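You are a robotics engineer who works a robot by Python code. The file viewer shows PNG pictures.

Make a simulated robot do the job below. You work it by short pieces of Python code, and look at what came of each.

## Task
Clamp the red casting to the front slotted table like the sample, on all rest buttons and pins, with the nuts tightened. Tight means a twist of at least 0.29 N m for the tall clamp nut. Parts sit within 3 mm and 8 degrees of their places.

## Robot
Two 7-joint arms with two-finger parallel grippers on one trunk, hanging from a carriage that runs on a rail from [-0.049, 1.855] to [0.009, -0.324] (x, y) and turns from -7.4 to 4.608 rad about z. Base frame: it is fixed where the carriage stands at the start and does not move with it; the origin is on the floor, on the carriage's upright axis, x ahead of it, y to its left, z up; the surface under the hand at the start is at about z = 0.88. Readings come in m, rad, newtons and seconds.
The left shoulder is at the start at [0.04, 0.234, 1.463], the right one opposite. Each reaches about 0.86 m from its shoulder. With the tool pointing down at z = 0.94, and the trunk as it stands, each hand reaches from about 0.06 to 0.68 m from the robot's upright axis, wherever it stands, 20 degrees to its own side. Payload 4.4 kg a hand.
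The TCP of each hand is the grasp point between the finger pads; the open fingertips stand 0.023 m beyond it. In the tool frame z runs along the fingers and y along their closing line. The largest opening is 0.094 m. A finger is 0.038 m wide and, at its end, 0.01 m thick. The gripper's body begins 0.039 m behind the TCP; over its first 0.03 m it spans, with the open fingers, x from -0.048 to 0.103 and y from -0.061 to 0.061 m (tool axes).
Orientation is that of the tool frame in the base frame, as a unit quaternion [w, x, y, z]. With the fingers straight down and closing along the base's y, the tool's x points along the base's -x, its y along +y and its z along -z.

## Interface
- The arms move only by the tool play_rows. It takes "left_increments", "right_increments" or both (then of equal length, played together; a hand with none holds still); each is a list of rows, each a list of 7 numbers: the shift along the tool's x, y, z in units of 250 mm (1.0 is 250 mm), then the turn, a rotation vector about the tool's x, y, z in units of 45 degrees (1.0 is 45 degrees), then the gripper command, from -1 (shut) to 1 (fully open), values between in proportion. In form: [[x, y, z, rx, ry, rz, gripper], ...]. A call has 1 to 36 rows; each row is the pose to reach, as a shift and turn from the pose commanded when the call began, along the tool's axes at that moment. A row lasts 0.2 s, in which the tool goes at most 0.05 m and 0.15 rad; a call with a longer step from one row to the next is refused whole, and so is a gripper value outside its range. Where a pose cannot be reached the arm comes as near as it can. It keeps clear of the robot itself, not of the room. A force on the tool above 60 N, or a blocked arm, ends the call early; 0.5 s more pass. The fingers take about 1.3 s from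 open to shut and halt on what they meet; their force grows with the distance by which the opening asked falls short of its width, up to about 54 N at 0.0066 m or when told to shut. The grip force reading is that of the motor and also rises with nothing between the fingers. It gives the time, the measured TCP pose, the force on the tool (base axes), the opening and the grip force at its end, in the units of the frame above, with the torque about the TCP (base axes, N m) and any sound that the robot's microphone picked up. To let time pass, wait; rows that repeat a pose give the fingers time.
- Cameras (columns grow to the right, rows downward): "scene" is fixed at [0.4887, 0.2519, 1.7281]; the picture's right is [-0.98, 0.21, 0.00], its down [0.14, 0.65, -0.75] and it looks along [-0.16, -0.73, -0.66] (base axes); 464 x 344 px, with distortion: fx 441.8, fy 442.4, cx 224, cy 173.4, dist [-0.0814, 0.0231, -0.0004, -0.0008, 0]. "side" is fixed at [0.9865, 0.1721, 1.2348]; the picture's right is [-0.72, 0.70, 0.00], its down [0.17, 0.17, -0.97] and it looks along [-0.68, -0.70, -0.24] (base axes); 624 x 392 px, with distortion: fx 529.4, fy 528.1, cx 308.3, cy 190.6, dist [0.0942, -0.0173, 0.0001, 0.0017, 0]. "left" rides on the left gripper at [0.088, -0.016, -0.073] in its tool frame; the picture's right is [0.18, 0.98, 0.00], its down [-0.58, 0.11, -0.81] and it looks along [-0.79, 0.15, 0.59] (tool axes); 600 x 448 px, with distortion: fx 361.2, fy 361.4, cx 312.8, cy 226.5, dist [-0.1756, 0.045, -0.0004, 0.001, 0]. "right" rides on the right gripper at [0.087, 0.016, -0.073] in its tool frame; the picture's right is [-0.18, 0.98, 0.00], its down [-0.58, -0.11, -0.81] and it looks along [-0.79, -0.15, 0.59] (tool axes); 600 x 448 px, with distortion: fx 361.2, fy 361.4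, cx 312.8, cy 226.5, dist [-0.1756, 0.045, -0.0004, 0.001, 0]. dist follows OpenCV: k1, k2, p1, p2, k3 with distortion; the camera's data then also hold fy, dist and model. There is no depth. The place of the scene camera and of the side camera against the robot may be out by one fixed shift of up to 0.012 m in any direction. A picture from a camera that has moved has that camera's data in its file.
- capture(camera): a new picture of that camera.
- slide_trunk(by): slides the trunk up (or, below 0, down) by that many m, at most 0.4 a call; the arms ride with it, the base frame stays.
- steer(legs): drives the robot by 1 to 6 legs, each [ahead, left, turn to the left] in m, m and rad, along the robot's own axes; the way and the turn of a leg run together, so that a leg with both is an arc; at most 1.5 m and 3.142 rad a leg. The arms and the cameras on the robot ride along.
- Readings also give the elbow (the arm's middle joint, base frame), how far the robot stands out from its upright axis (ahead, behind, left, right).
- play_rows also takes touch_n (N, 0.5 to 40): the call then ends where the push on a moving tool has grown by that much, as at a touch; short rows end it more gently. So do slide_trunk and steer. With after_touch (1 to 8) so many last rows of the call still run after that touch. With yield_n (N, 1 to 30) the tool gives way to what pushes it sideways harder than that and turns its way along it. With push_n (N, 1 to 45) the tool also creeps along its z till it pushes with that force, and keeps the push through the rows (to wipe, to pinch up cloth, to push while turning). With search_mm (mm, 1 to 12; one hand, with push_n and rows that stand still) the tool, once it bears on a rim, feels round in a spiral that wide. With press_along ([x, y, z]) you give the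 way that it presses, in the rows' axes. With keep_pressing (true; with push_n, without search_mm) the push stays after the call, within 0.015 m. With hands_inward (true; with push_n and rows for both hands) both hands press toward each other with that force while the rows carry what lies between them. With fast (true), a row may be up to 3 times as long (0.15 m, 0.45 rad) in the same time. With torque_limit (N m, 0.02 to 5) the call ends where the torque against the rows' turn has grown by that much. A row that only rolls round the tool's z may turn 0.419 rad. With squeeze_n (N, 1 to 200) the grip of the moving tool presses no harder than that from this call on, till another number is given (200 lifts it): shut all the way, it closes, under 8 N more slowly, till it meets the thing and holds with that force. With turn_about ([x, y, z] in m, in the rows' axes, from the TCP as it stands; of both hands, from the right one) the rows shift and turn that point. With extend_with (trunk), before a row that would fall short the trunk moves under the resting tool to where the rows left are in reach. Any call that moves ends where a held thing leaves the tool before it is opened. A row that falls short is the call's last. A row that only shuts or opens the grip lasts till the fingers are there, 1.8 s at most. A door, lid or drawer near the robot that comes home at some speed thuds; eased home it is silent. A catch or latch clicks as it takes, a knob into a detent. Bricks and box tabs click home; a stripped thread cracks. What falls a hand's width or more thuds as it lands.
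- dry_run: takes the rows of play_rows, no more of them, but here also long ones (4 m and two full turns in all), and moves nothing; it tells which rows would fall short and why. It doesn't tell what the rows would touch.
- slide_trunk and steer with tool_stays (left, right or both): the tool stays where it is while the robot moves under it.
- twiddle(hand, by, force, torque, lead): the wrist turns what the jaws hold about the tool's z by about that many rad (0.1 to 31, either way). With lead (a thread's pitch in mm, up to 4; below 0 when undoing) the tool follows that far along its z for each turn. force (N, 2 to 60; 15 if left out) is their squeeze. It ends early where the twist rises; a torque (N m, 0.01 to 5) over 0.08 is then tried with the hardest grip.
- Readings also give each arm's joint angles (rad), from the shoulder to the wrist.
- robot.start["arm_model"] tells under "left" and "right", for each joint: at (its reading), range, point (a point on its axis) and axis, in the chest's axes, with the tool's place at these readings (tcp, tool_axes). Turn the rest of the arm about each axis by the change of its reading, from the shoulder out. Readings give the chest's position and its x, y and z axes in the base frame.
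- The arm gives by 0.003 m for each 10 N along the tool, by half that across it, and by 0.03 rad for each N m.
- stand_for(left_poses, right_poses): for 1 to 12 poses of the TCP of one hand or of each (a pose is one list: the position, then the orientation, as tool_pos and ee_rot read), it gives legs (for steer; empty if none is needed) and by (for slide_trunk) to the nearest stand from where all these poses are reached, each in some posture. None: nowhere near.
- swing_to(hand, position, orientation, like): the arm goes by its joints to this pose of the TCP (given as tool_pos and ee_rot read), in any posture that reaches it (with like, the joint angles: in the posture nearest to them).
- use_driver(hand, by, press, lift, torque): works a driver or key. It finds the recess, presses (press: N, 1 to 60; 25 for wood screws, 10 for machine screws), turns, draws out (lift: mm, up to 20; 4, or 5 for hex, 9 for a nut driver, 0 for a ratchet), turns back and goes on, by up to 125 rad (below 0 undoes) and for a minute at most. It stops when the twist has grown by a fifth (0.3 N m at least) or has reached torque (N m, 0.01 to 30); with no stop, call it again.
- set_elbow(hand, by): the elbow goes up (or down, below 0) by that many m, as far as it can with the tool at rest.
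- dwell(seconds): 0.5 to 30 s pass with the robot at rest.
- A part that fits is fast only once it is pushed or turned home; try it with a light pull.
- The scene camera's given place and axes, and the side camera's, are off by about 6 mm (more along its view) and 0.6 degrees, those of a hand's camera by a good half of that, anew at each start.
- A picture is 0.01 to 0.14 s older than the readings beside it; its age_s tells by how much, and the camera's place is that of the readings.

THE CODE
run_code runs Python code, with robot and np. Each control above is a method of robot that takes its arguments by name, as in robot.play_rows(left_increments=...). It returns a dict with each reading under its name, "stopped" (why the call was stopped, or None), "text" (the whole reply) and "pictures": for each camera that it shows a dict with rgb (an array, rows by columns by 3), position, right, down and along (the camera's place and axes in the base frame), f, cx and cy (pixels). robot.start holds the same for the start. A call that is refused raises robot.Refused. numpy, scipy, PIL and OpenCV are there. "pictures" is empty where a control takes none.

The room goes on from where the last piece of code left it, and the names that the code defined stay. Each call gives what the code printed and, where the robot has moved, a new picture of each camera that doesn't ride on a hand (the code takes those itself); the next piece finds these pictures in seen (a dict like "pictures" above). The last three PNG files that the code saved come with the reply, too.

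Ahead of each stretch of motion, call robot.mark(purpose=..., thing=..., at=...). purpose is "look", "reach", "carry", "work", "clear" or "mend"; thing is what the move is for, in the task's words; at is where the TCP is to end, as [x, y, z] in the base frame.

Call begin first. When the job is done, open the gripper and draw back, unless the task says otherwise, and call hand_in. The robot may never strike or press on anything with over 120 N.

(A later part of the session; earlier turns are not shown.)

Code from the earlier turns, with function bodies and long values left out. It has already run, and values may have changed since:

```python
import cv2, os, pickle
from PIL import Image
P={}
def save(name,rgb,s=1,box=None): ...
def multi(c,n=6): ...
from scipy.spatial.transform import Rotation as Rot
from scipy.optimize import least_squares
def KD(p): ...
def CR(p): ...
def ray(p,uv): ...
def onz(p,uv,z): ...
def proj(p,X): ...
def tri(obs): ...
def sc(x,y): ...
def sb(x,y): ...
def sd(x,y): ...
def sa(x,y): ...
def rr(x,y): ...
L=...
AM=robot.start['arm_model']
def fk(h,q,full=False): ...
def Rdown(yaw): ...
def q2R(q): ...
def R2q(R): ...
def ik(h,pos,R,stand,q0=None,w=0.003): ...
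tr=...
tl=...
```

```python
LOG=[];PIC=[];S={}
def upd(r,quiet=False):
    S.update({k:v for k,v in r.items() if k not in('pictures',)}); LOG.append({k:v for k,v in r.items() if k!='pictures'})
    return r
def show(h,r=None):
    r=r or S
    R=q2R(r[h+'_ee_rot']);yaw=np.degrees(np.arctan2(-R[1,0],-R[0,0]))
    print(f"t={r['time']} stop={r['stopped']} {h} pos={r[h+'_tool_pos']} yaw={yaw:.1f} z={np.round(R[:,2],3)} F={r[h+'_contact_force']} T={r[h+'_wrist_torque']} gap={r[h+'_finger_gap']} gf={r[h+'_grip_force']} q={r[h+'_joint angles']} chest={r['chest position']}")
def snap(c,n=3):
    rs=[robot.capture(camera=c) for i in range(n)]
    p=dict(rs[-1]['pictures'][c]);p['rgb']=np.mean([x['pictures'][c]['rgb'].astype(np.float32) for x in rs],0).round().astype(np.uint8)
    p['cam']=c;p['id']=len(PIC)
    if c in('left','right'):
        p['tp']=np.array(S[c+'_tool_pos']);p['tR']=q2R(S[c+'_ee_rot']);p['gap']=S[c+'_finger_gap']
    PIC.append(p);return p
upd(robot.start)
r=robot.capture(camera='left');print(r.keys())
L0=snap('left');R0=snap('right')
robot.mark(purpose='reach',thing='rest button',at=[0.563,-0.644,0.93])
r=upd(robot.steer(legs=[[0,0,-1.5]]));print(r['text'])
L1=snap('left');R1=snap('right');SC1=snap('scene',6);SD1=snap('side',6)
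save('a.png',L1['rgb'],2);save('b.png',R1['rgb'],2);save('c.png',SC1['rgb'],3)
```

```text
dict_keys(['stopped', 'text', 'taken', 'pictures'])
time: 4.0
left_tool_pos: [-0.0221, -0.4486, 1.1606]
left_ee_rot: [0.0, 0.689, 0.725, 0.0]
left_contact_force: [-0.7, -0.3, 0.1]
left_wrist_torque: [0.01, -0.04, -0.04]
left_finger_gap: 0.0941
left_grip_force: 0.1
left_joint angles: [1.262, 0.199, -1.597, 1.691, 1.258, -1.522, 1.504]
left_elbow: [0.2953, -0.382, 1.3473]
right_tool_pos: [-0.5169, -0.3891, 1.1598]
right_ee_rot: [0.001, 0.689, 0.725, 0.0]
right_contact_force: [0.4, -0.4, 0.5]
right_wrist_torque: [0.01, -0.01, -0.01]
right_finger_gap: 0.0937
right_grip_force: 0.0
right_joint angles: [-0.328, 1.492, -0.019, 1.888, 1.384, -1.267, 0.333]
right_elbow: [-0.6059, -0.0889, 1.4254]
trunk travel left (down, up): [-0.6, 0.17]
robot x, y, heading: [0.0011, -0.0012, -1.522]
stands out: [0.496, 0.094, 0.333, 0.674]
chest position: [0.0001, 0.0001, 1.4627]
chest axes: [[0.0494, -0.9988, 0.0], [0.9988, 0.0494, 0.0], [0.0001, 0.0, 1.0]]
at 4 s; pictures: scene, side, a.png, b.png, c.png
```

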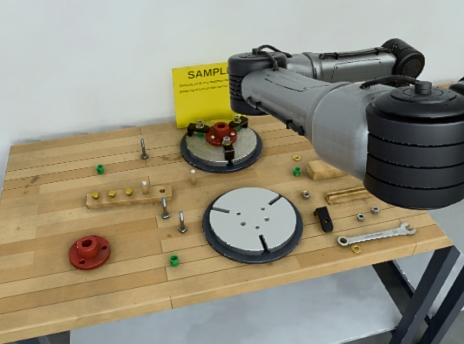

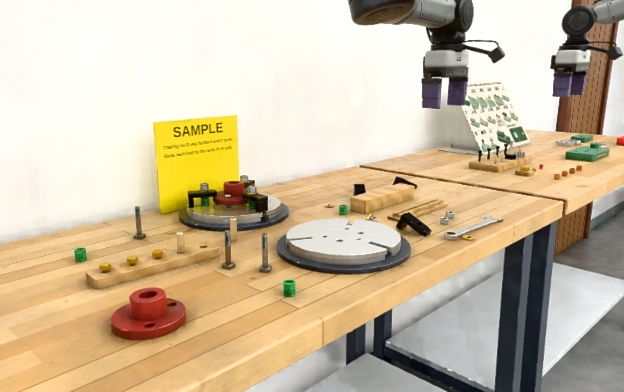

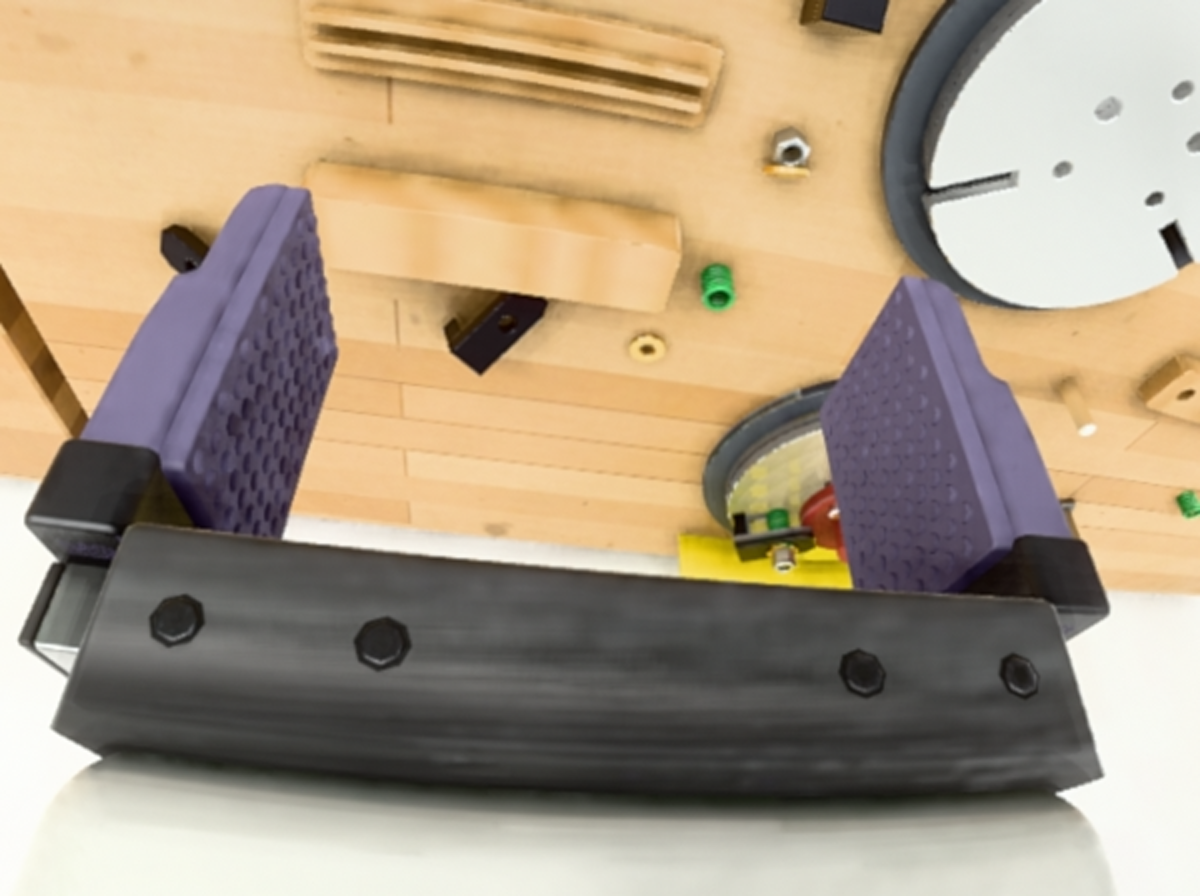

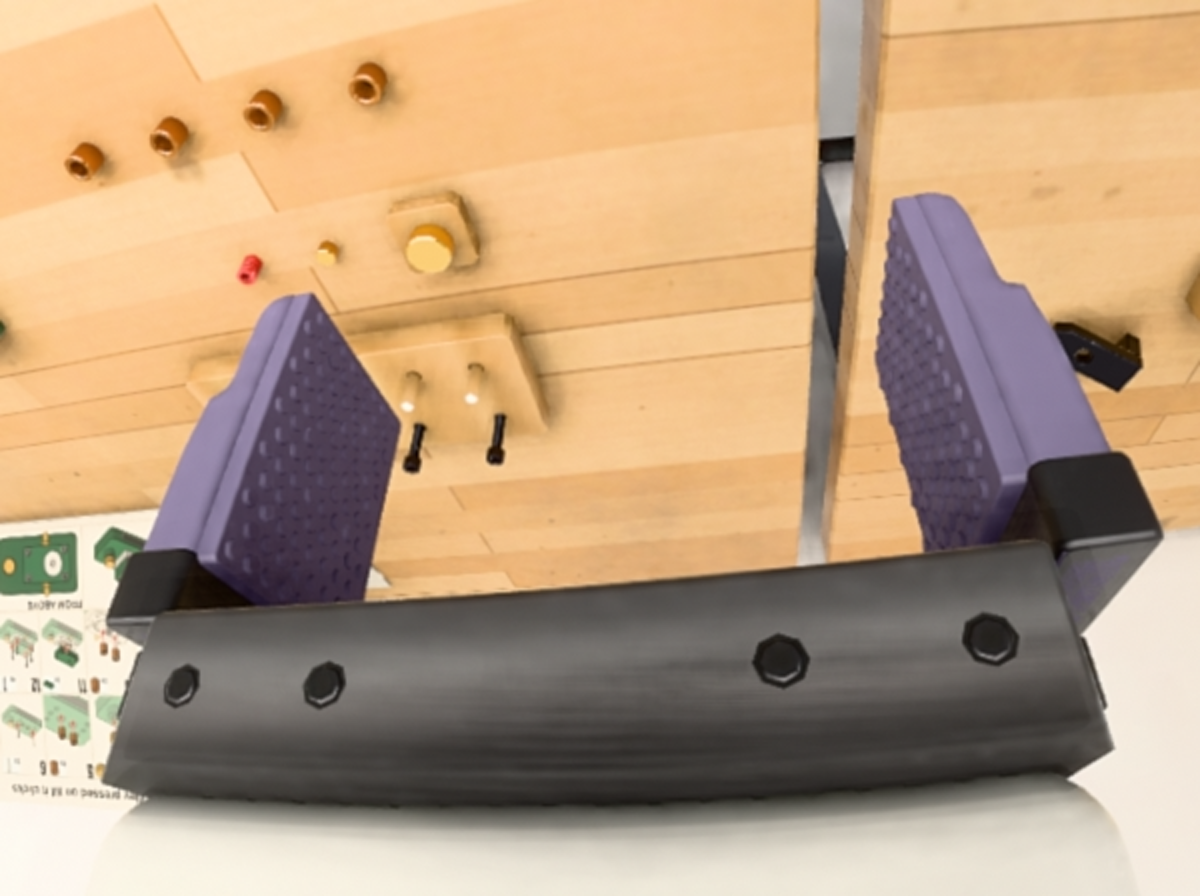

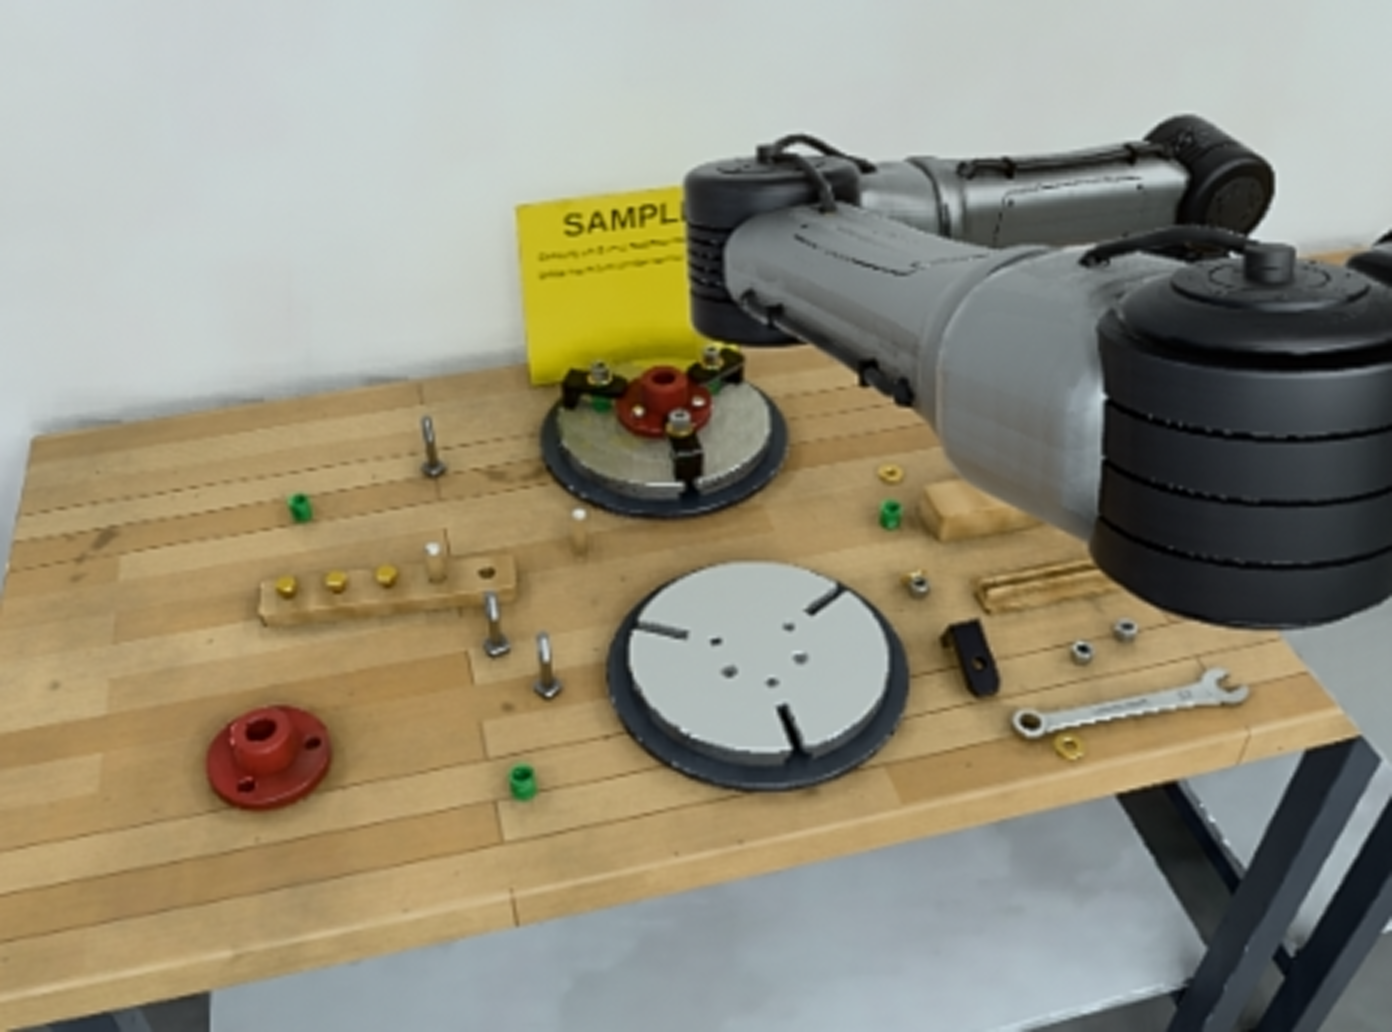

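```python
r=upd(robot.steer(legs=[[0.305,-0.0068,0]]));print(r['text'])
L2=snap('left');R2=snap('right')
save('a.png',L2['rgb'],2)
save('b.png',SC1['rgb'],10,(170,100,275,180))
save('c.png',L1['rgb'],8,(330,50,440,200))
```

```text
time: 6.4
left_tool_pos: [-0.0131, -0.7549, 1.1604]
left_ee_rot: [-0.001, 0.689, 0.725, -0.001]
left_contact_force: [-0.5, 0.5, 0.2]
left_wrist_torque: [-0.01, 0.0, 0.05]
left_finger_gap: 0.0941
left_grip_force: 0.1
left_joint angles: [1.262, 0.201, -1.597, 1.691, 1.258, -1.522, 1.504]
left_elbow: [0.3036, -0.6882, 1.3481]
right_tool_pos: [-0.5095, -0.6953, 1.1597]
right_ee_rot: [0.001, 0.689, 0.725, 0.0]
right_contact_force: [-0.1, 0.2, 0.1]
right_wrist_torque: [-0.02, 0.01, 0.0]
right_finger_gap: 0.0937
right_grip_force: 0.2
right_joint angles: [-0.326, 1.492, -0.019, 1.888, 1.384, -1.267, 0.333]
right_elbow: [-0.5955, -0.3948, 1.4229]
trunk travel left (down, up): [-0.6, 0.17]
robot x, y, heading: [0.0071, -0.3093, -1.522]
stands out: [0.496, 0.094, 0.333, 0.674]
chest position: [0.0086, -0.3072, 1.463]
chest axes: [[0.049, -0.9988, 0.0], [0.9988, 0.049, 0.0002], [-0.0002, 0.0, 1.0]]
at 6 s; pictures: scene, side, a.png, b.png, c.png
```

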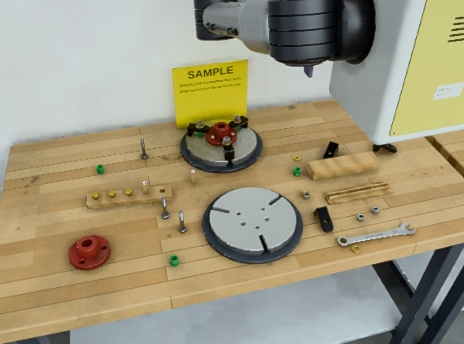

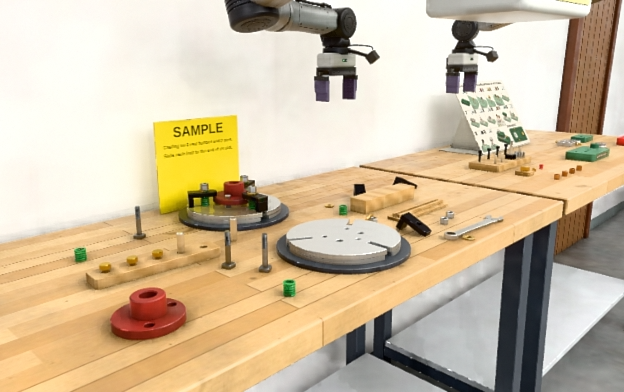

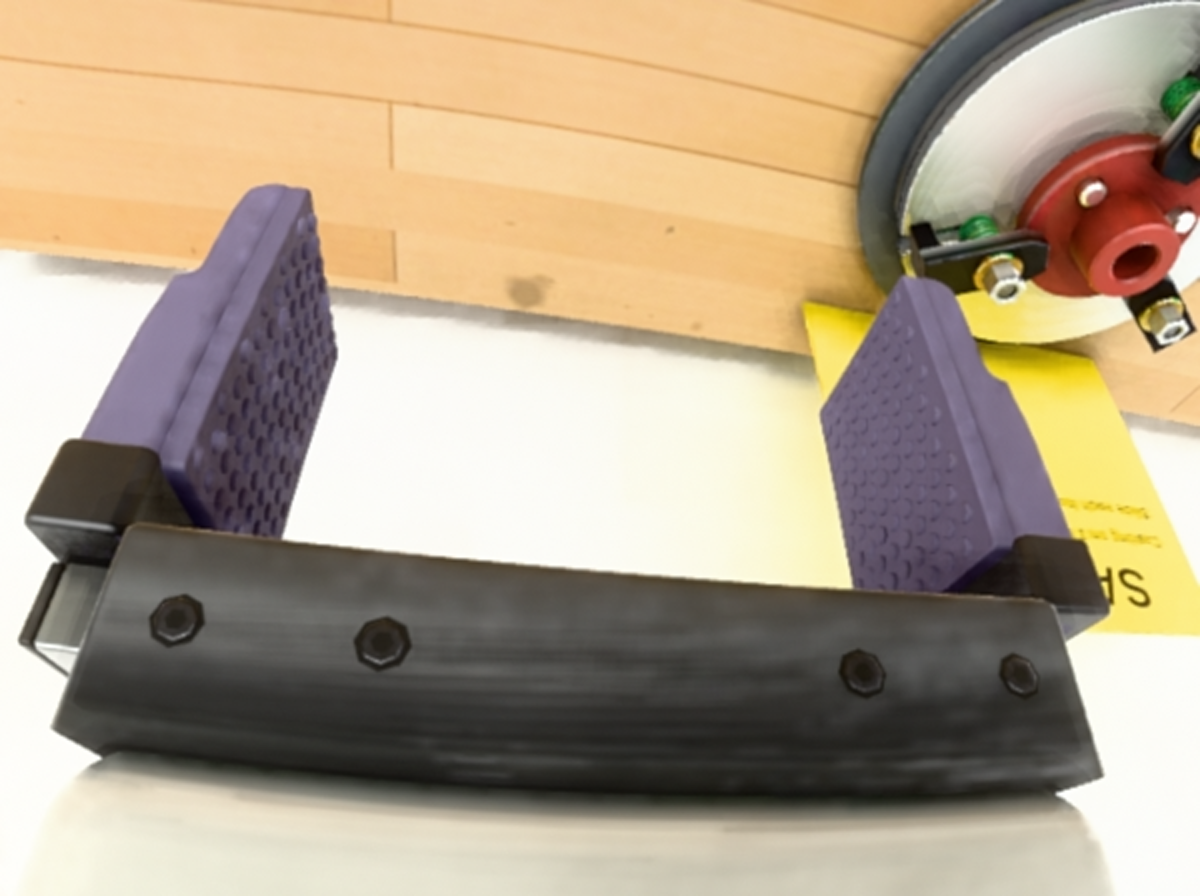

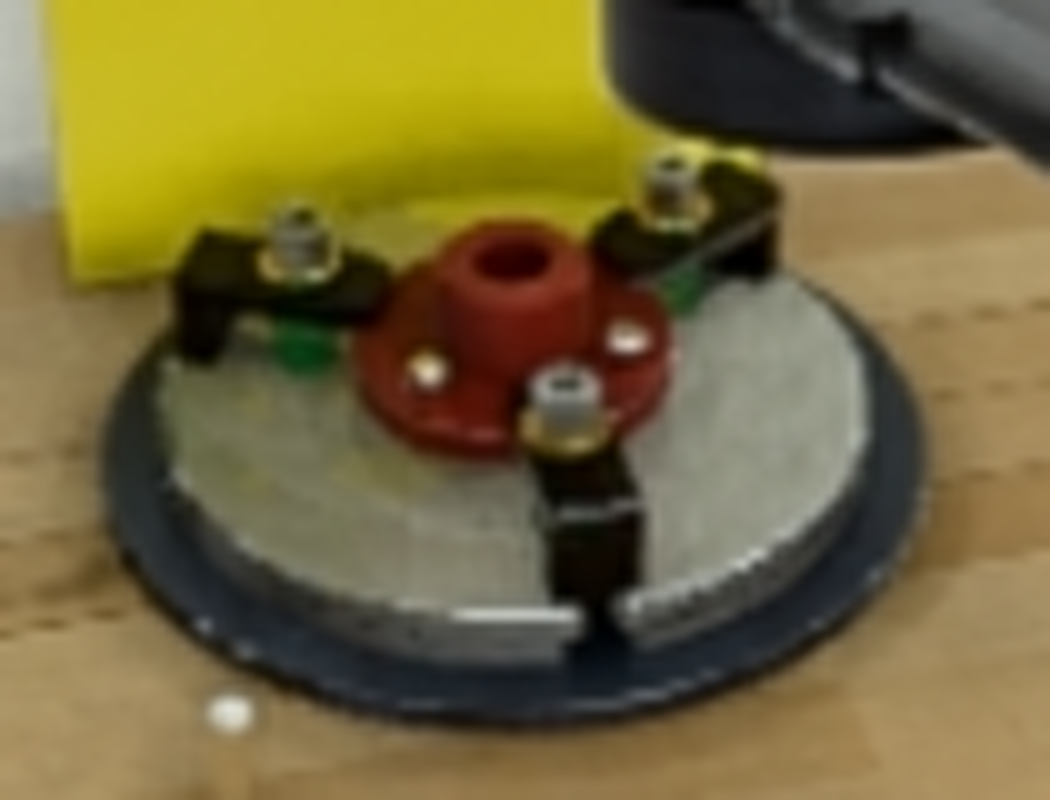

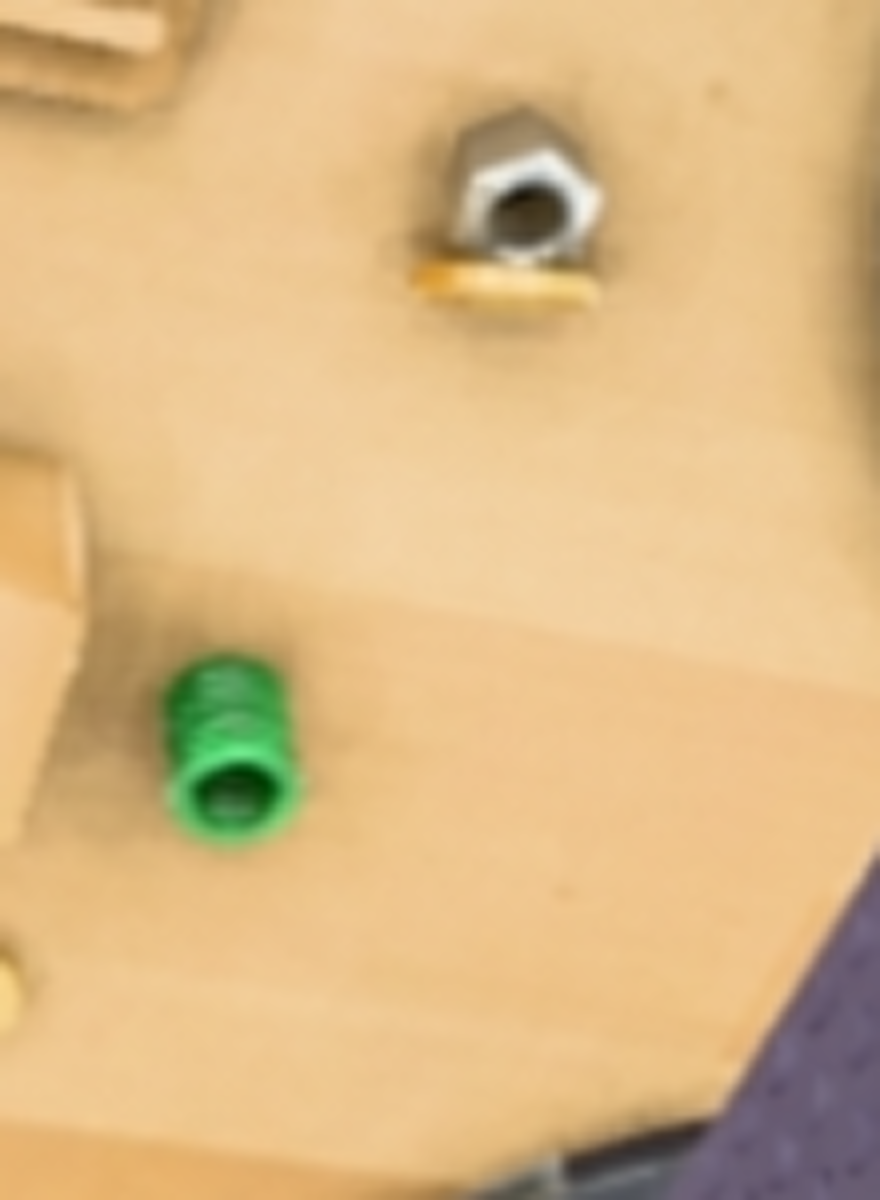

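```python
for p in PIC:
    if 'tp' in p: print(p['cam'],p['tR'].T@(p['position']-p['tp']),(CR(p)@p['tR']).ravel())
NOM={}
for h in('left','right'):
    ps=[p for p in PIC if p['cam']==h]
    NOM[h]=(np.mean([p['tR'].T@(p['position']-p['tp']) for p in ps],0),Rot.from_matrix([CR(p)@p['tR'] for p in ps]).mean().as_matrix())
def toolcam(h,ext=None):
    t,M=(ext or NOM[h]);p=dict(P[h]);p.update(position=t,right=M[0],down=M[1],along=M[2]);return p
for h in('left','right'):
    for y in(-.047,.047):
        for x in(.019,-.019): print(h,x,y,proj(toolcam(h),[x,y,.023])*2+.5)
def grid(rgb,box,s,step=10):
    im=cv2.resize(rgb[box[1]:box[3],box[0]:box[2]],None,fx=s,fy=s,interpolation=cv2.INTER_CUBIC)
    im=np.ascontiguousarray(im)
    for x in range(-(-box[0]//step)*step,box[2],step):
        X=int((x-box[0]+.5)*s);cv2.line(im,(X,0),(X,8),(255,0,0),1);cv2.putText(im,str(x),(X-12,20),0,.38,(255,0,0),1)
    for y in range(-(-box[1]//step)*step,box[3],step):
        Y=int((y-box[1]+.5)*s);cv2.line(im,(0,Y),(8,Y),(255,0,0),1);cv2.putText(im,str(y),(10,Y+4),0,.38,(255,0,0),1)
    return im
a=grid(L2['rgb'],(110,80,190,200),8);b=grid(L2['rgb'],(400,120,480,240),8)
Image.fromarray(np.hstack([a,b])).save('a.png')
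print(robot.capture(camera='left')['text'])
```

```text
left [ 0.087  -0.0164 -0.0731] [ 0.1832  0.9831  0.0013 -0.5801  0.1092 -0.8072 -0.7937  0.1471  0.5903]
right [ 0.0876  0.0162 -0.0738] [-0.1867  0.9824 -0.0017 -0.5808 -0.1118 -0.8063 -0.7924 -0.1495  0.5915]
left [ 0.089  -0.0155 -0.0735] [ 0.1837  0.983   0.0002 -0.5812  0.1088 -0.8064 -0.7927  0.148   0.5913]
right [ 0.0895  0.0155 -0.0722] [-0.1848  0.9828  0.002  -0.5813 -0.1076 -0.8065 -0.7924 -0.1502  0.5912]
left [ 0.087  -0.016  -0.0734] [ 0.1827  0.9832 -0.0023 -0.581   0.1061 -0.807  -0.7931  0.1488  0.5906]
right [ 0.0871  0.0164 -0.0725] [-0.1852  0.9827  0.0016 -0.5827 -0.1084 -0.8054 -0.7913 -0.1501  0.5927]
left 0.019 -0.047 [349.4294 188.7055]
left -0.019 -0.047 [368.9524 355.1271]
left 0.019 0.047 [910.2144 274.4504]
left -0.019 0.047 [826.1129 411.0298]
right 0.019 -0.047 [344.2701 279.6763]
right -0.019 -0.047 [428.0361 415.2118]
right 0.019 0.047 [905.0837 192.7265]
right -0.019 0.047 [885.3716 358.8171]
taken
at 6 s; pictures: a.png
```

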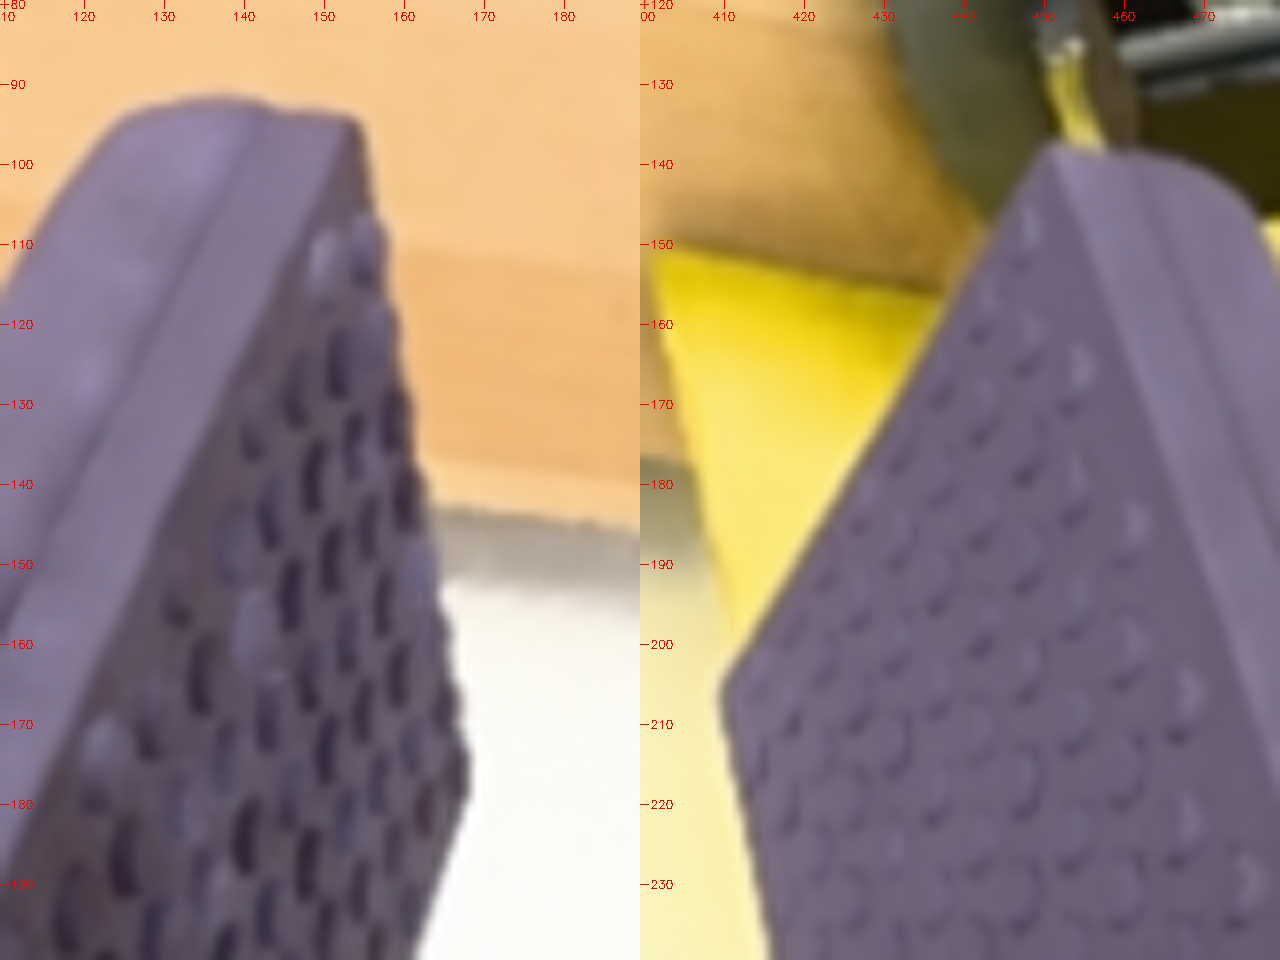

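```python
from scipy.spatial.transform import Slerp
GAP={'left':0.094,'right':0.094}
def gcmd(g): return float(np.clip(2*g/0.094-1,-1,1))
def pose(h):
    p=np.array(S[h+'_tool_pos']);R=q2R(S[h+'_ee_rot'])
    if h in EST and EST[h][0]==len(LOG): return EST[h][1],EST[h][2]
    return p,R
EST={}
def plan(h,wps,v=0.045,w=0.13,blend=0.04,start=None,gap=None,gspan=(0,0.7),nmin=1):
    p0,R0_=start or pose(h)
    Ps=[p0];Rs=[R0_]
    for x in wps:
        Ps.append(np.array(x[0],float));Rs.append(Rs[-1] if len(x)<2 or x[1] is None else x[1])
    n=len(Ps)-1;pts=[Ps[0]];key=[0]
    for i in range(1,n+1):
        a,b=Ps[i-1],Ps[i]
        if i<n:
            c=Ps[i+1];l1=np.linalg.norm(b-a)+1e-9;l2=np.linalg.norm(c-b)+1e-9
            r1=min(blend,l1*(.5 if i>1 else .7));r2=min(blend,l2*(.5 if i<n-1 else .7))
            s=b+(a-b)*r1/l1;e=b+(c-b)*r2/l2;l=pts[-1]
            pts+=[l+(s-l)*t for t in np.linspace(0,1,41)[1:]]
            pts+=[(1-t)**2*s+2*t*(1-t)*b+t*t*e for t in np.linspace(0,1,21)[1:]];key.append(len(pts)-11)
        else:
            l=pts[-1];pts+=[l+(b-l)*t for t in np.linspace(0,1,41)[1:]];key.append(len(pts)-1)
    pts=np.array(pts);al=np.r_[0,np.cumsum(np.linalg.norm(np.diff(pts,axis=0),axis=1)+1e-7)]
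    rots=Slerp(al[key],Rot.from_matrix(Rs))(al)
    ds=np.maximum(np.diff(al)/v,(rots[1:]*rots[:-1].inv()).magnitude()/w);s=np.r_[0,np.cumsum(ds+1e-9)];T=s[-1]
    ramp=min(2.0,T);N=max(nmin,int(np.ceil(T+ramp)))
    tt=np.linspace(0,N,400);vel=np.minimum(1,np.minimum(tt,N-tt)/max(ramp,1e-3)+1e-6);cs=np.r_[0,np.cumsum((vel[1:]+vel[:-1])/2)];cs*=T/cs[-1]
    sk=np.interp(np.arange(1,N+1),tt,cs);ak=np.clip(np.interp(sk,s,al),0,al[-1])
    pk=np.stack([np.interp(ak,al,pts[:,j]) for j in range(3)],1);rk=Slerp(al[key],Rot.from_matrix(Rs))(ak).as_matrix()
    g0=GAP[h];g1=g0 if gap is None else gap
    rows=[]
    for i in range(N):
        f=np.clip(((i+1)/N-gspan[0])/max(gspan[1]-gspan[0],1e-6),0,1)
        rows.append([float(x) for x in np.r_[R0_.T@(pk[i]-p0)/.25,Rot.from_matrix(R0_.T@rk[i]).as_rotvec()/(np.pi/4),gcmd(g0+(g1-g0)*f)]])
    return rows,g1
def play(h,rows,g1=None,txt=False,**kw):
    r=upd(robot.play_rows(**{h+'_increments':rows},**kw))
    if g1 is not None: GAP[h]=g1
    show(h)
    known=('time','left_','right_','trunk travel','robot x','stands out','chest')
    ex=[l for l in r['text'].split('\n') if not l.startswith(known)]
    if ex: print('   ',ex)
    return r
def go(h,wps,v=0.045,w=0.13,blend=0.04,gap=None,gspan=(0,0.7),nmin=1,start=None,**kw):
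    rows,g1=plan(h,wps,v,w,blend,start,gap,gspan,nmin)
    return play(h,rows,g1,**kw)
def dry(h,wps,**kw):
    rows,g1=plan(h,wps,**kw);print(len(rows),robot.dry_run(**{h+'_increments':rows})['text'])
def look(h):
    p=snap(h)
    t,M=NOM[h];R=CR(p).T@M;tp=p['position']-R@t
    p['tp2']=tp;p['tR2']=R
    p['tpm']=(tp+p['tp'])/2;p['tRm']=Rot.from_matrix([R,p['tR']]).mean().as_matrix()
    EST[h]=(len(LOG),p['tpm'],p['tRm'])
    print('pic',p['id'],p['tpm']);return p
W=[((0.25,-0.66,1.12),Rdown(-70)),((0.545,-0.605,1.02),Rdown(-55))]
dry('left',W,blend=.15)
```

```text
16 every row is in reach
at 6 s; pictures: scene, side
```

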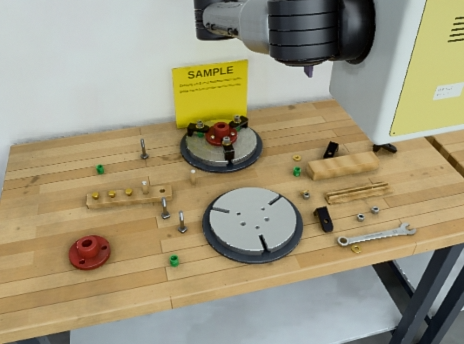

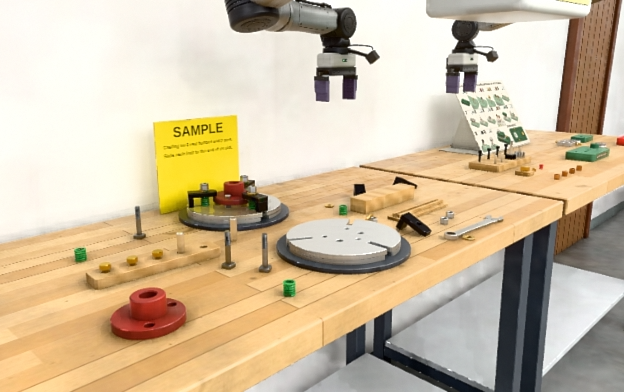

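```python
robot.mark(purpose='reach',thing='rest button',at=[0.563,-0.644,0.926])
W=[((0.25,-0.66,1.12),Rdown(-70)),((0.535,-0.61,1.02),Rdown(-50))]
go('left',W,blend=.15,gap=0.04)
L3=look('left');save('a.png',L3['rgb'],2)
```

```text
t=10.0 stop=None left pos=[0.5386, -0.6145, 1.0251] yaw=-50.3 z=[-0.002  0.001 -1.   ] F=[1.1, 0.0, 0.0] T=[-0.04, -0.03, 0.01] gap=0.0406 gf=0.0 q=[0.93, 1.424, -1.703, 1.784, 1.258, -0.855, 1.129] chest=[0.0073, -0.3087, 1.463]
    ["left joints allow a turn about the tool's z of: [4.189, -1.745]"]
pic 8 [ 0.5391 -0.6136  1.0246]
at 10 s; pictures: scene, side, a.png
```

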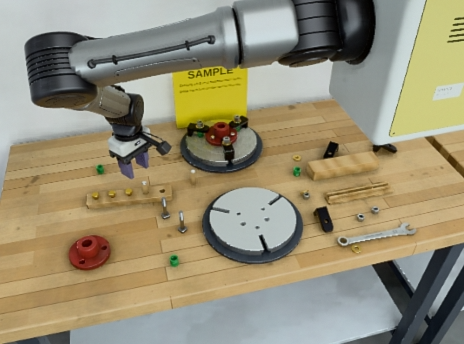

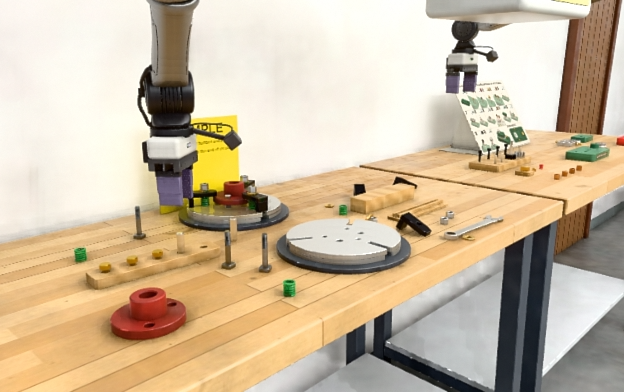

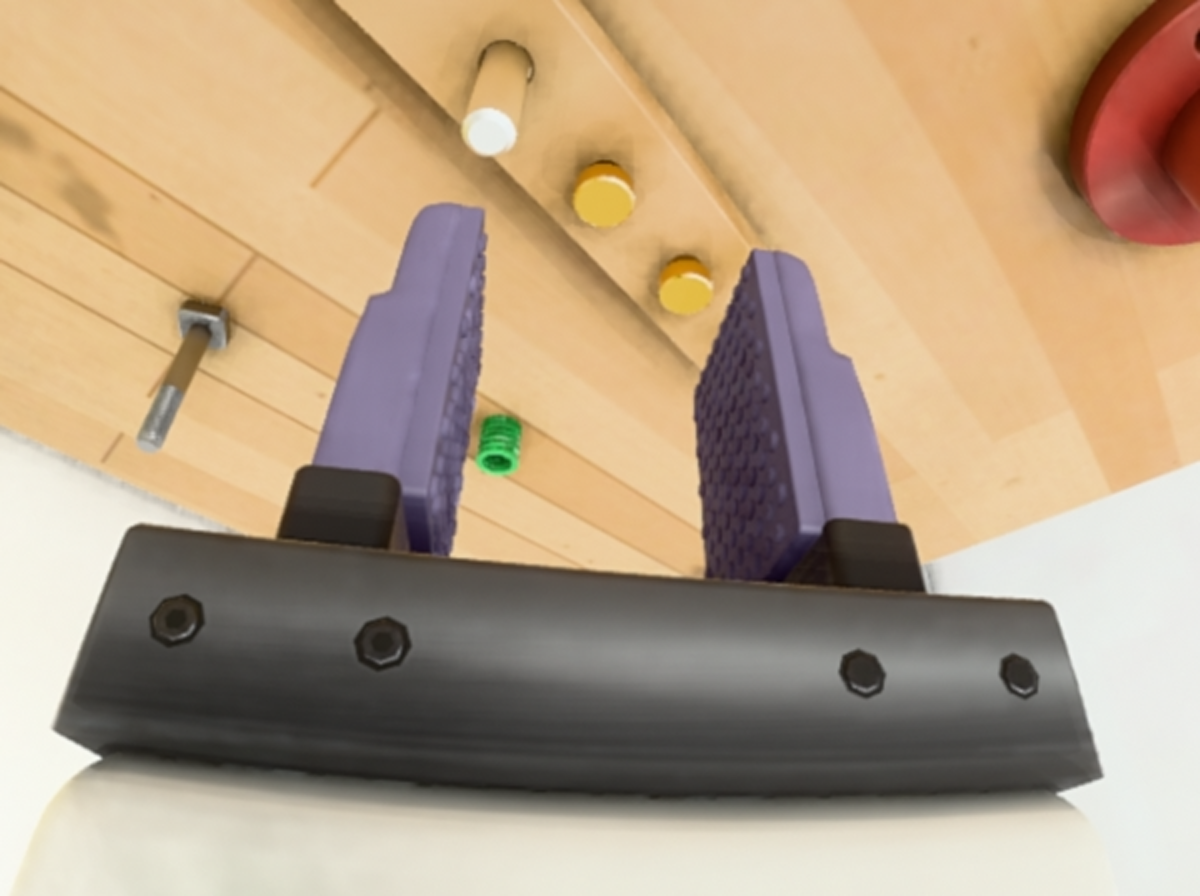

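```python
def fkw(h,r):
    a,b=fk(h,r[h+'_joint angles']);C=np.array(r['chest axes']).T;return C@a+r['chest position'],C@b
for r in LOG:
    a,b=fkw('left',r);print(a-r['left_tool_pos'],Rot.from_matrix(b@q2R(r['left_ee_rot']).T).as_rotvec())
a=grid(L3['rgb'],(220,90,260,210),8);b=grid(L3['rgb'],(335,110,395,230),8)
c=grid(R1['rgb'],(135,130,210,250),8);d=grid(R1['rgb'],(425,85,470,205),8)
Image.fromarray(np.hstack([a,b])).save('a.png');Image.fromarray(np.hstack([c,d])).save('b.png')
Image.fromarray(grid(L3['rgb'],(220,10,370,170),7)).save('c.png')
```

```text
[ 0.0002  0.0002 -0.0004] [-0.0014 -0.0034  0.0001]
[ 0.0002 -0.0001  0.0005] [-0.0014 -0.     -0.0013]
[ 0.0006 -0.0015  0.0008] [-0.0013 -0.0037  0.0002]
[-0.0002  0.0005  0.0002] [ 0.001  -0.0025  0.0006]
at 10 s; pictures: a.png, b.png, c.png
```

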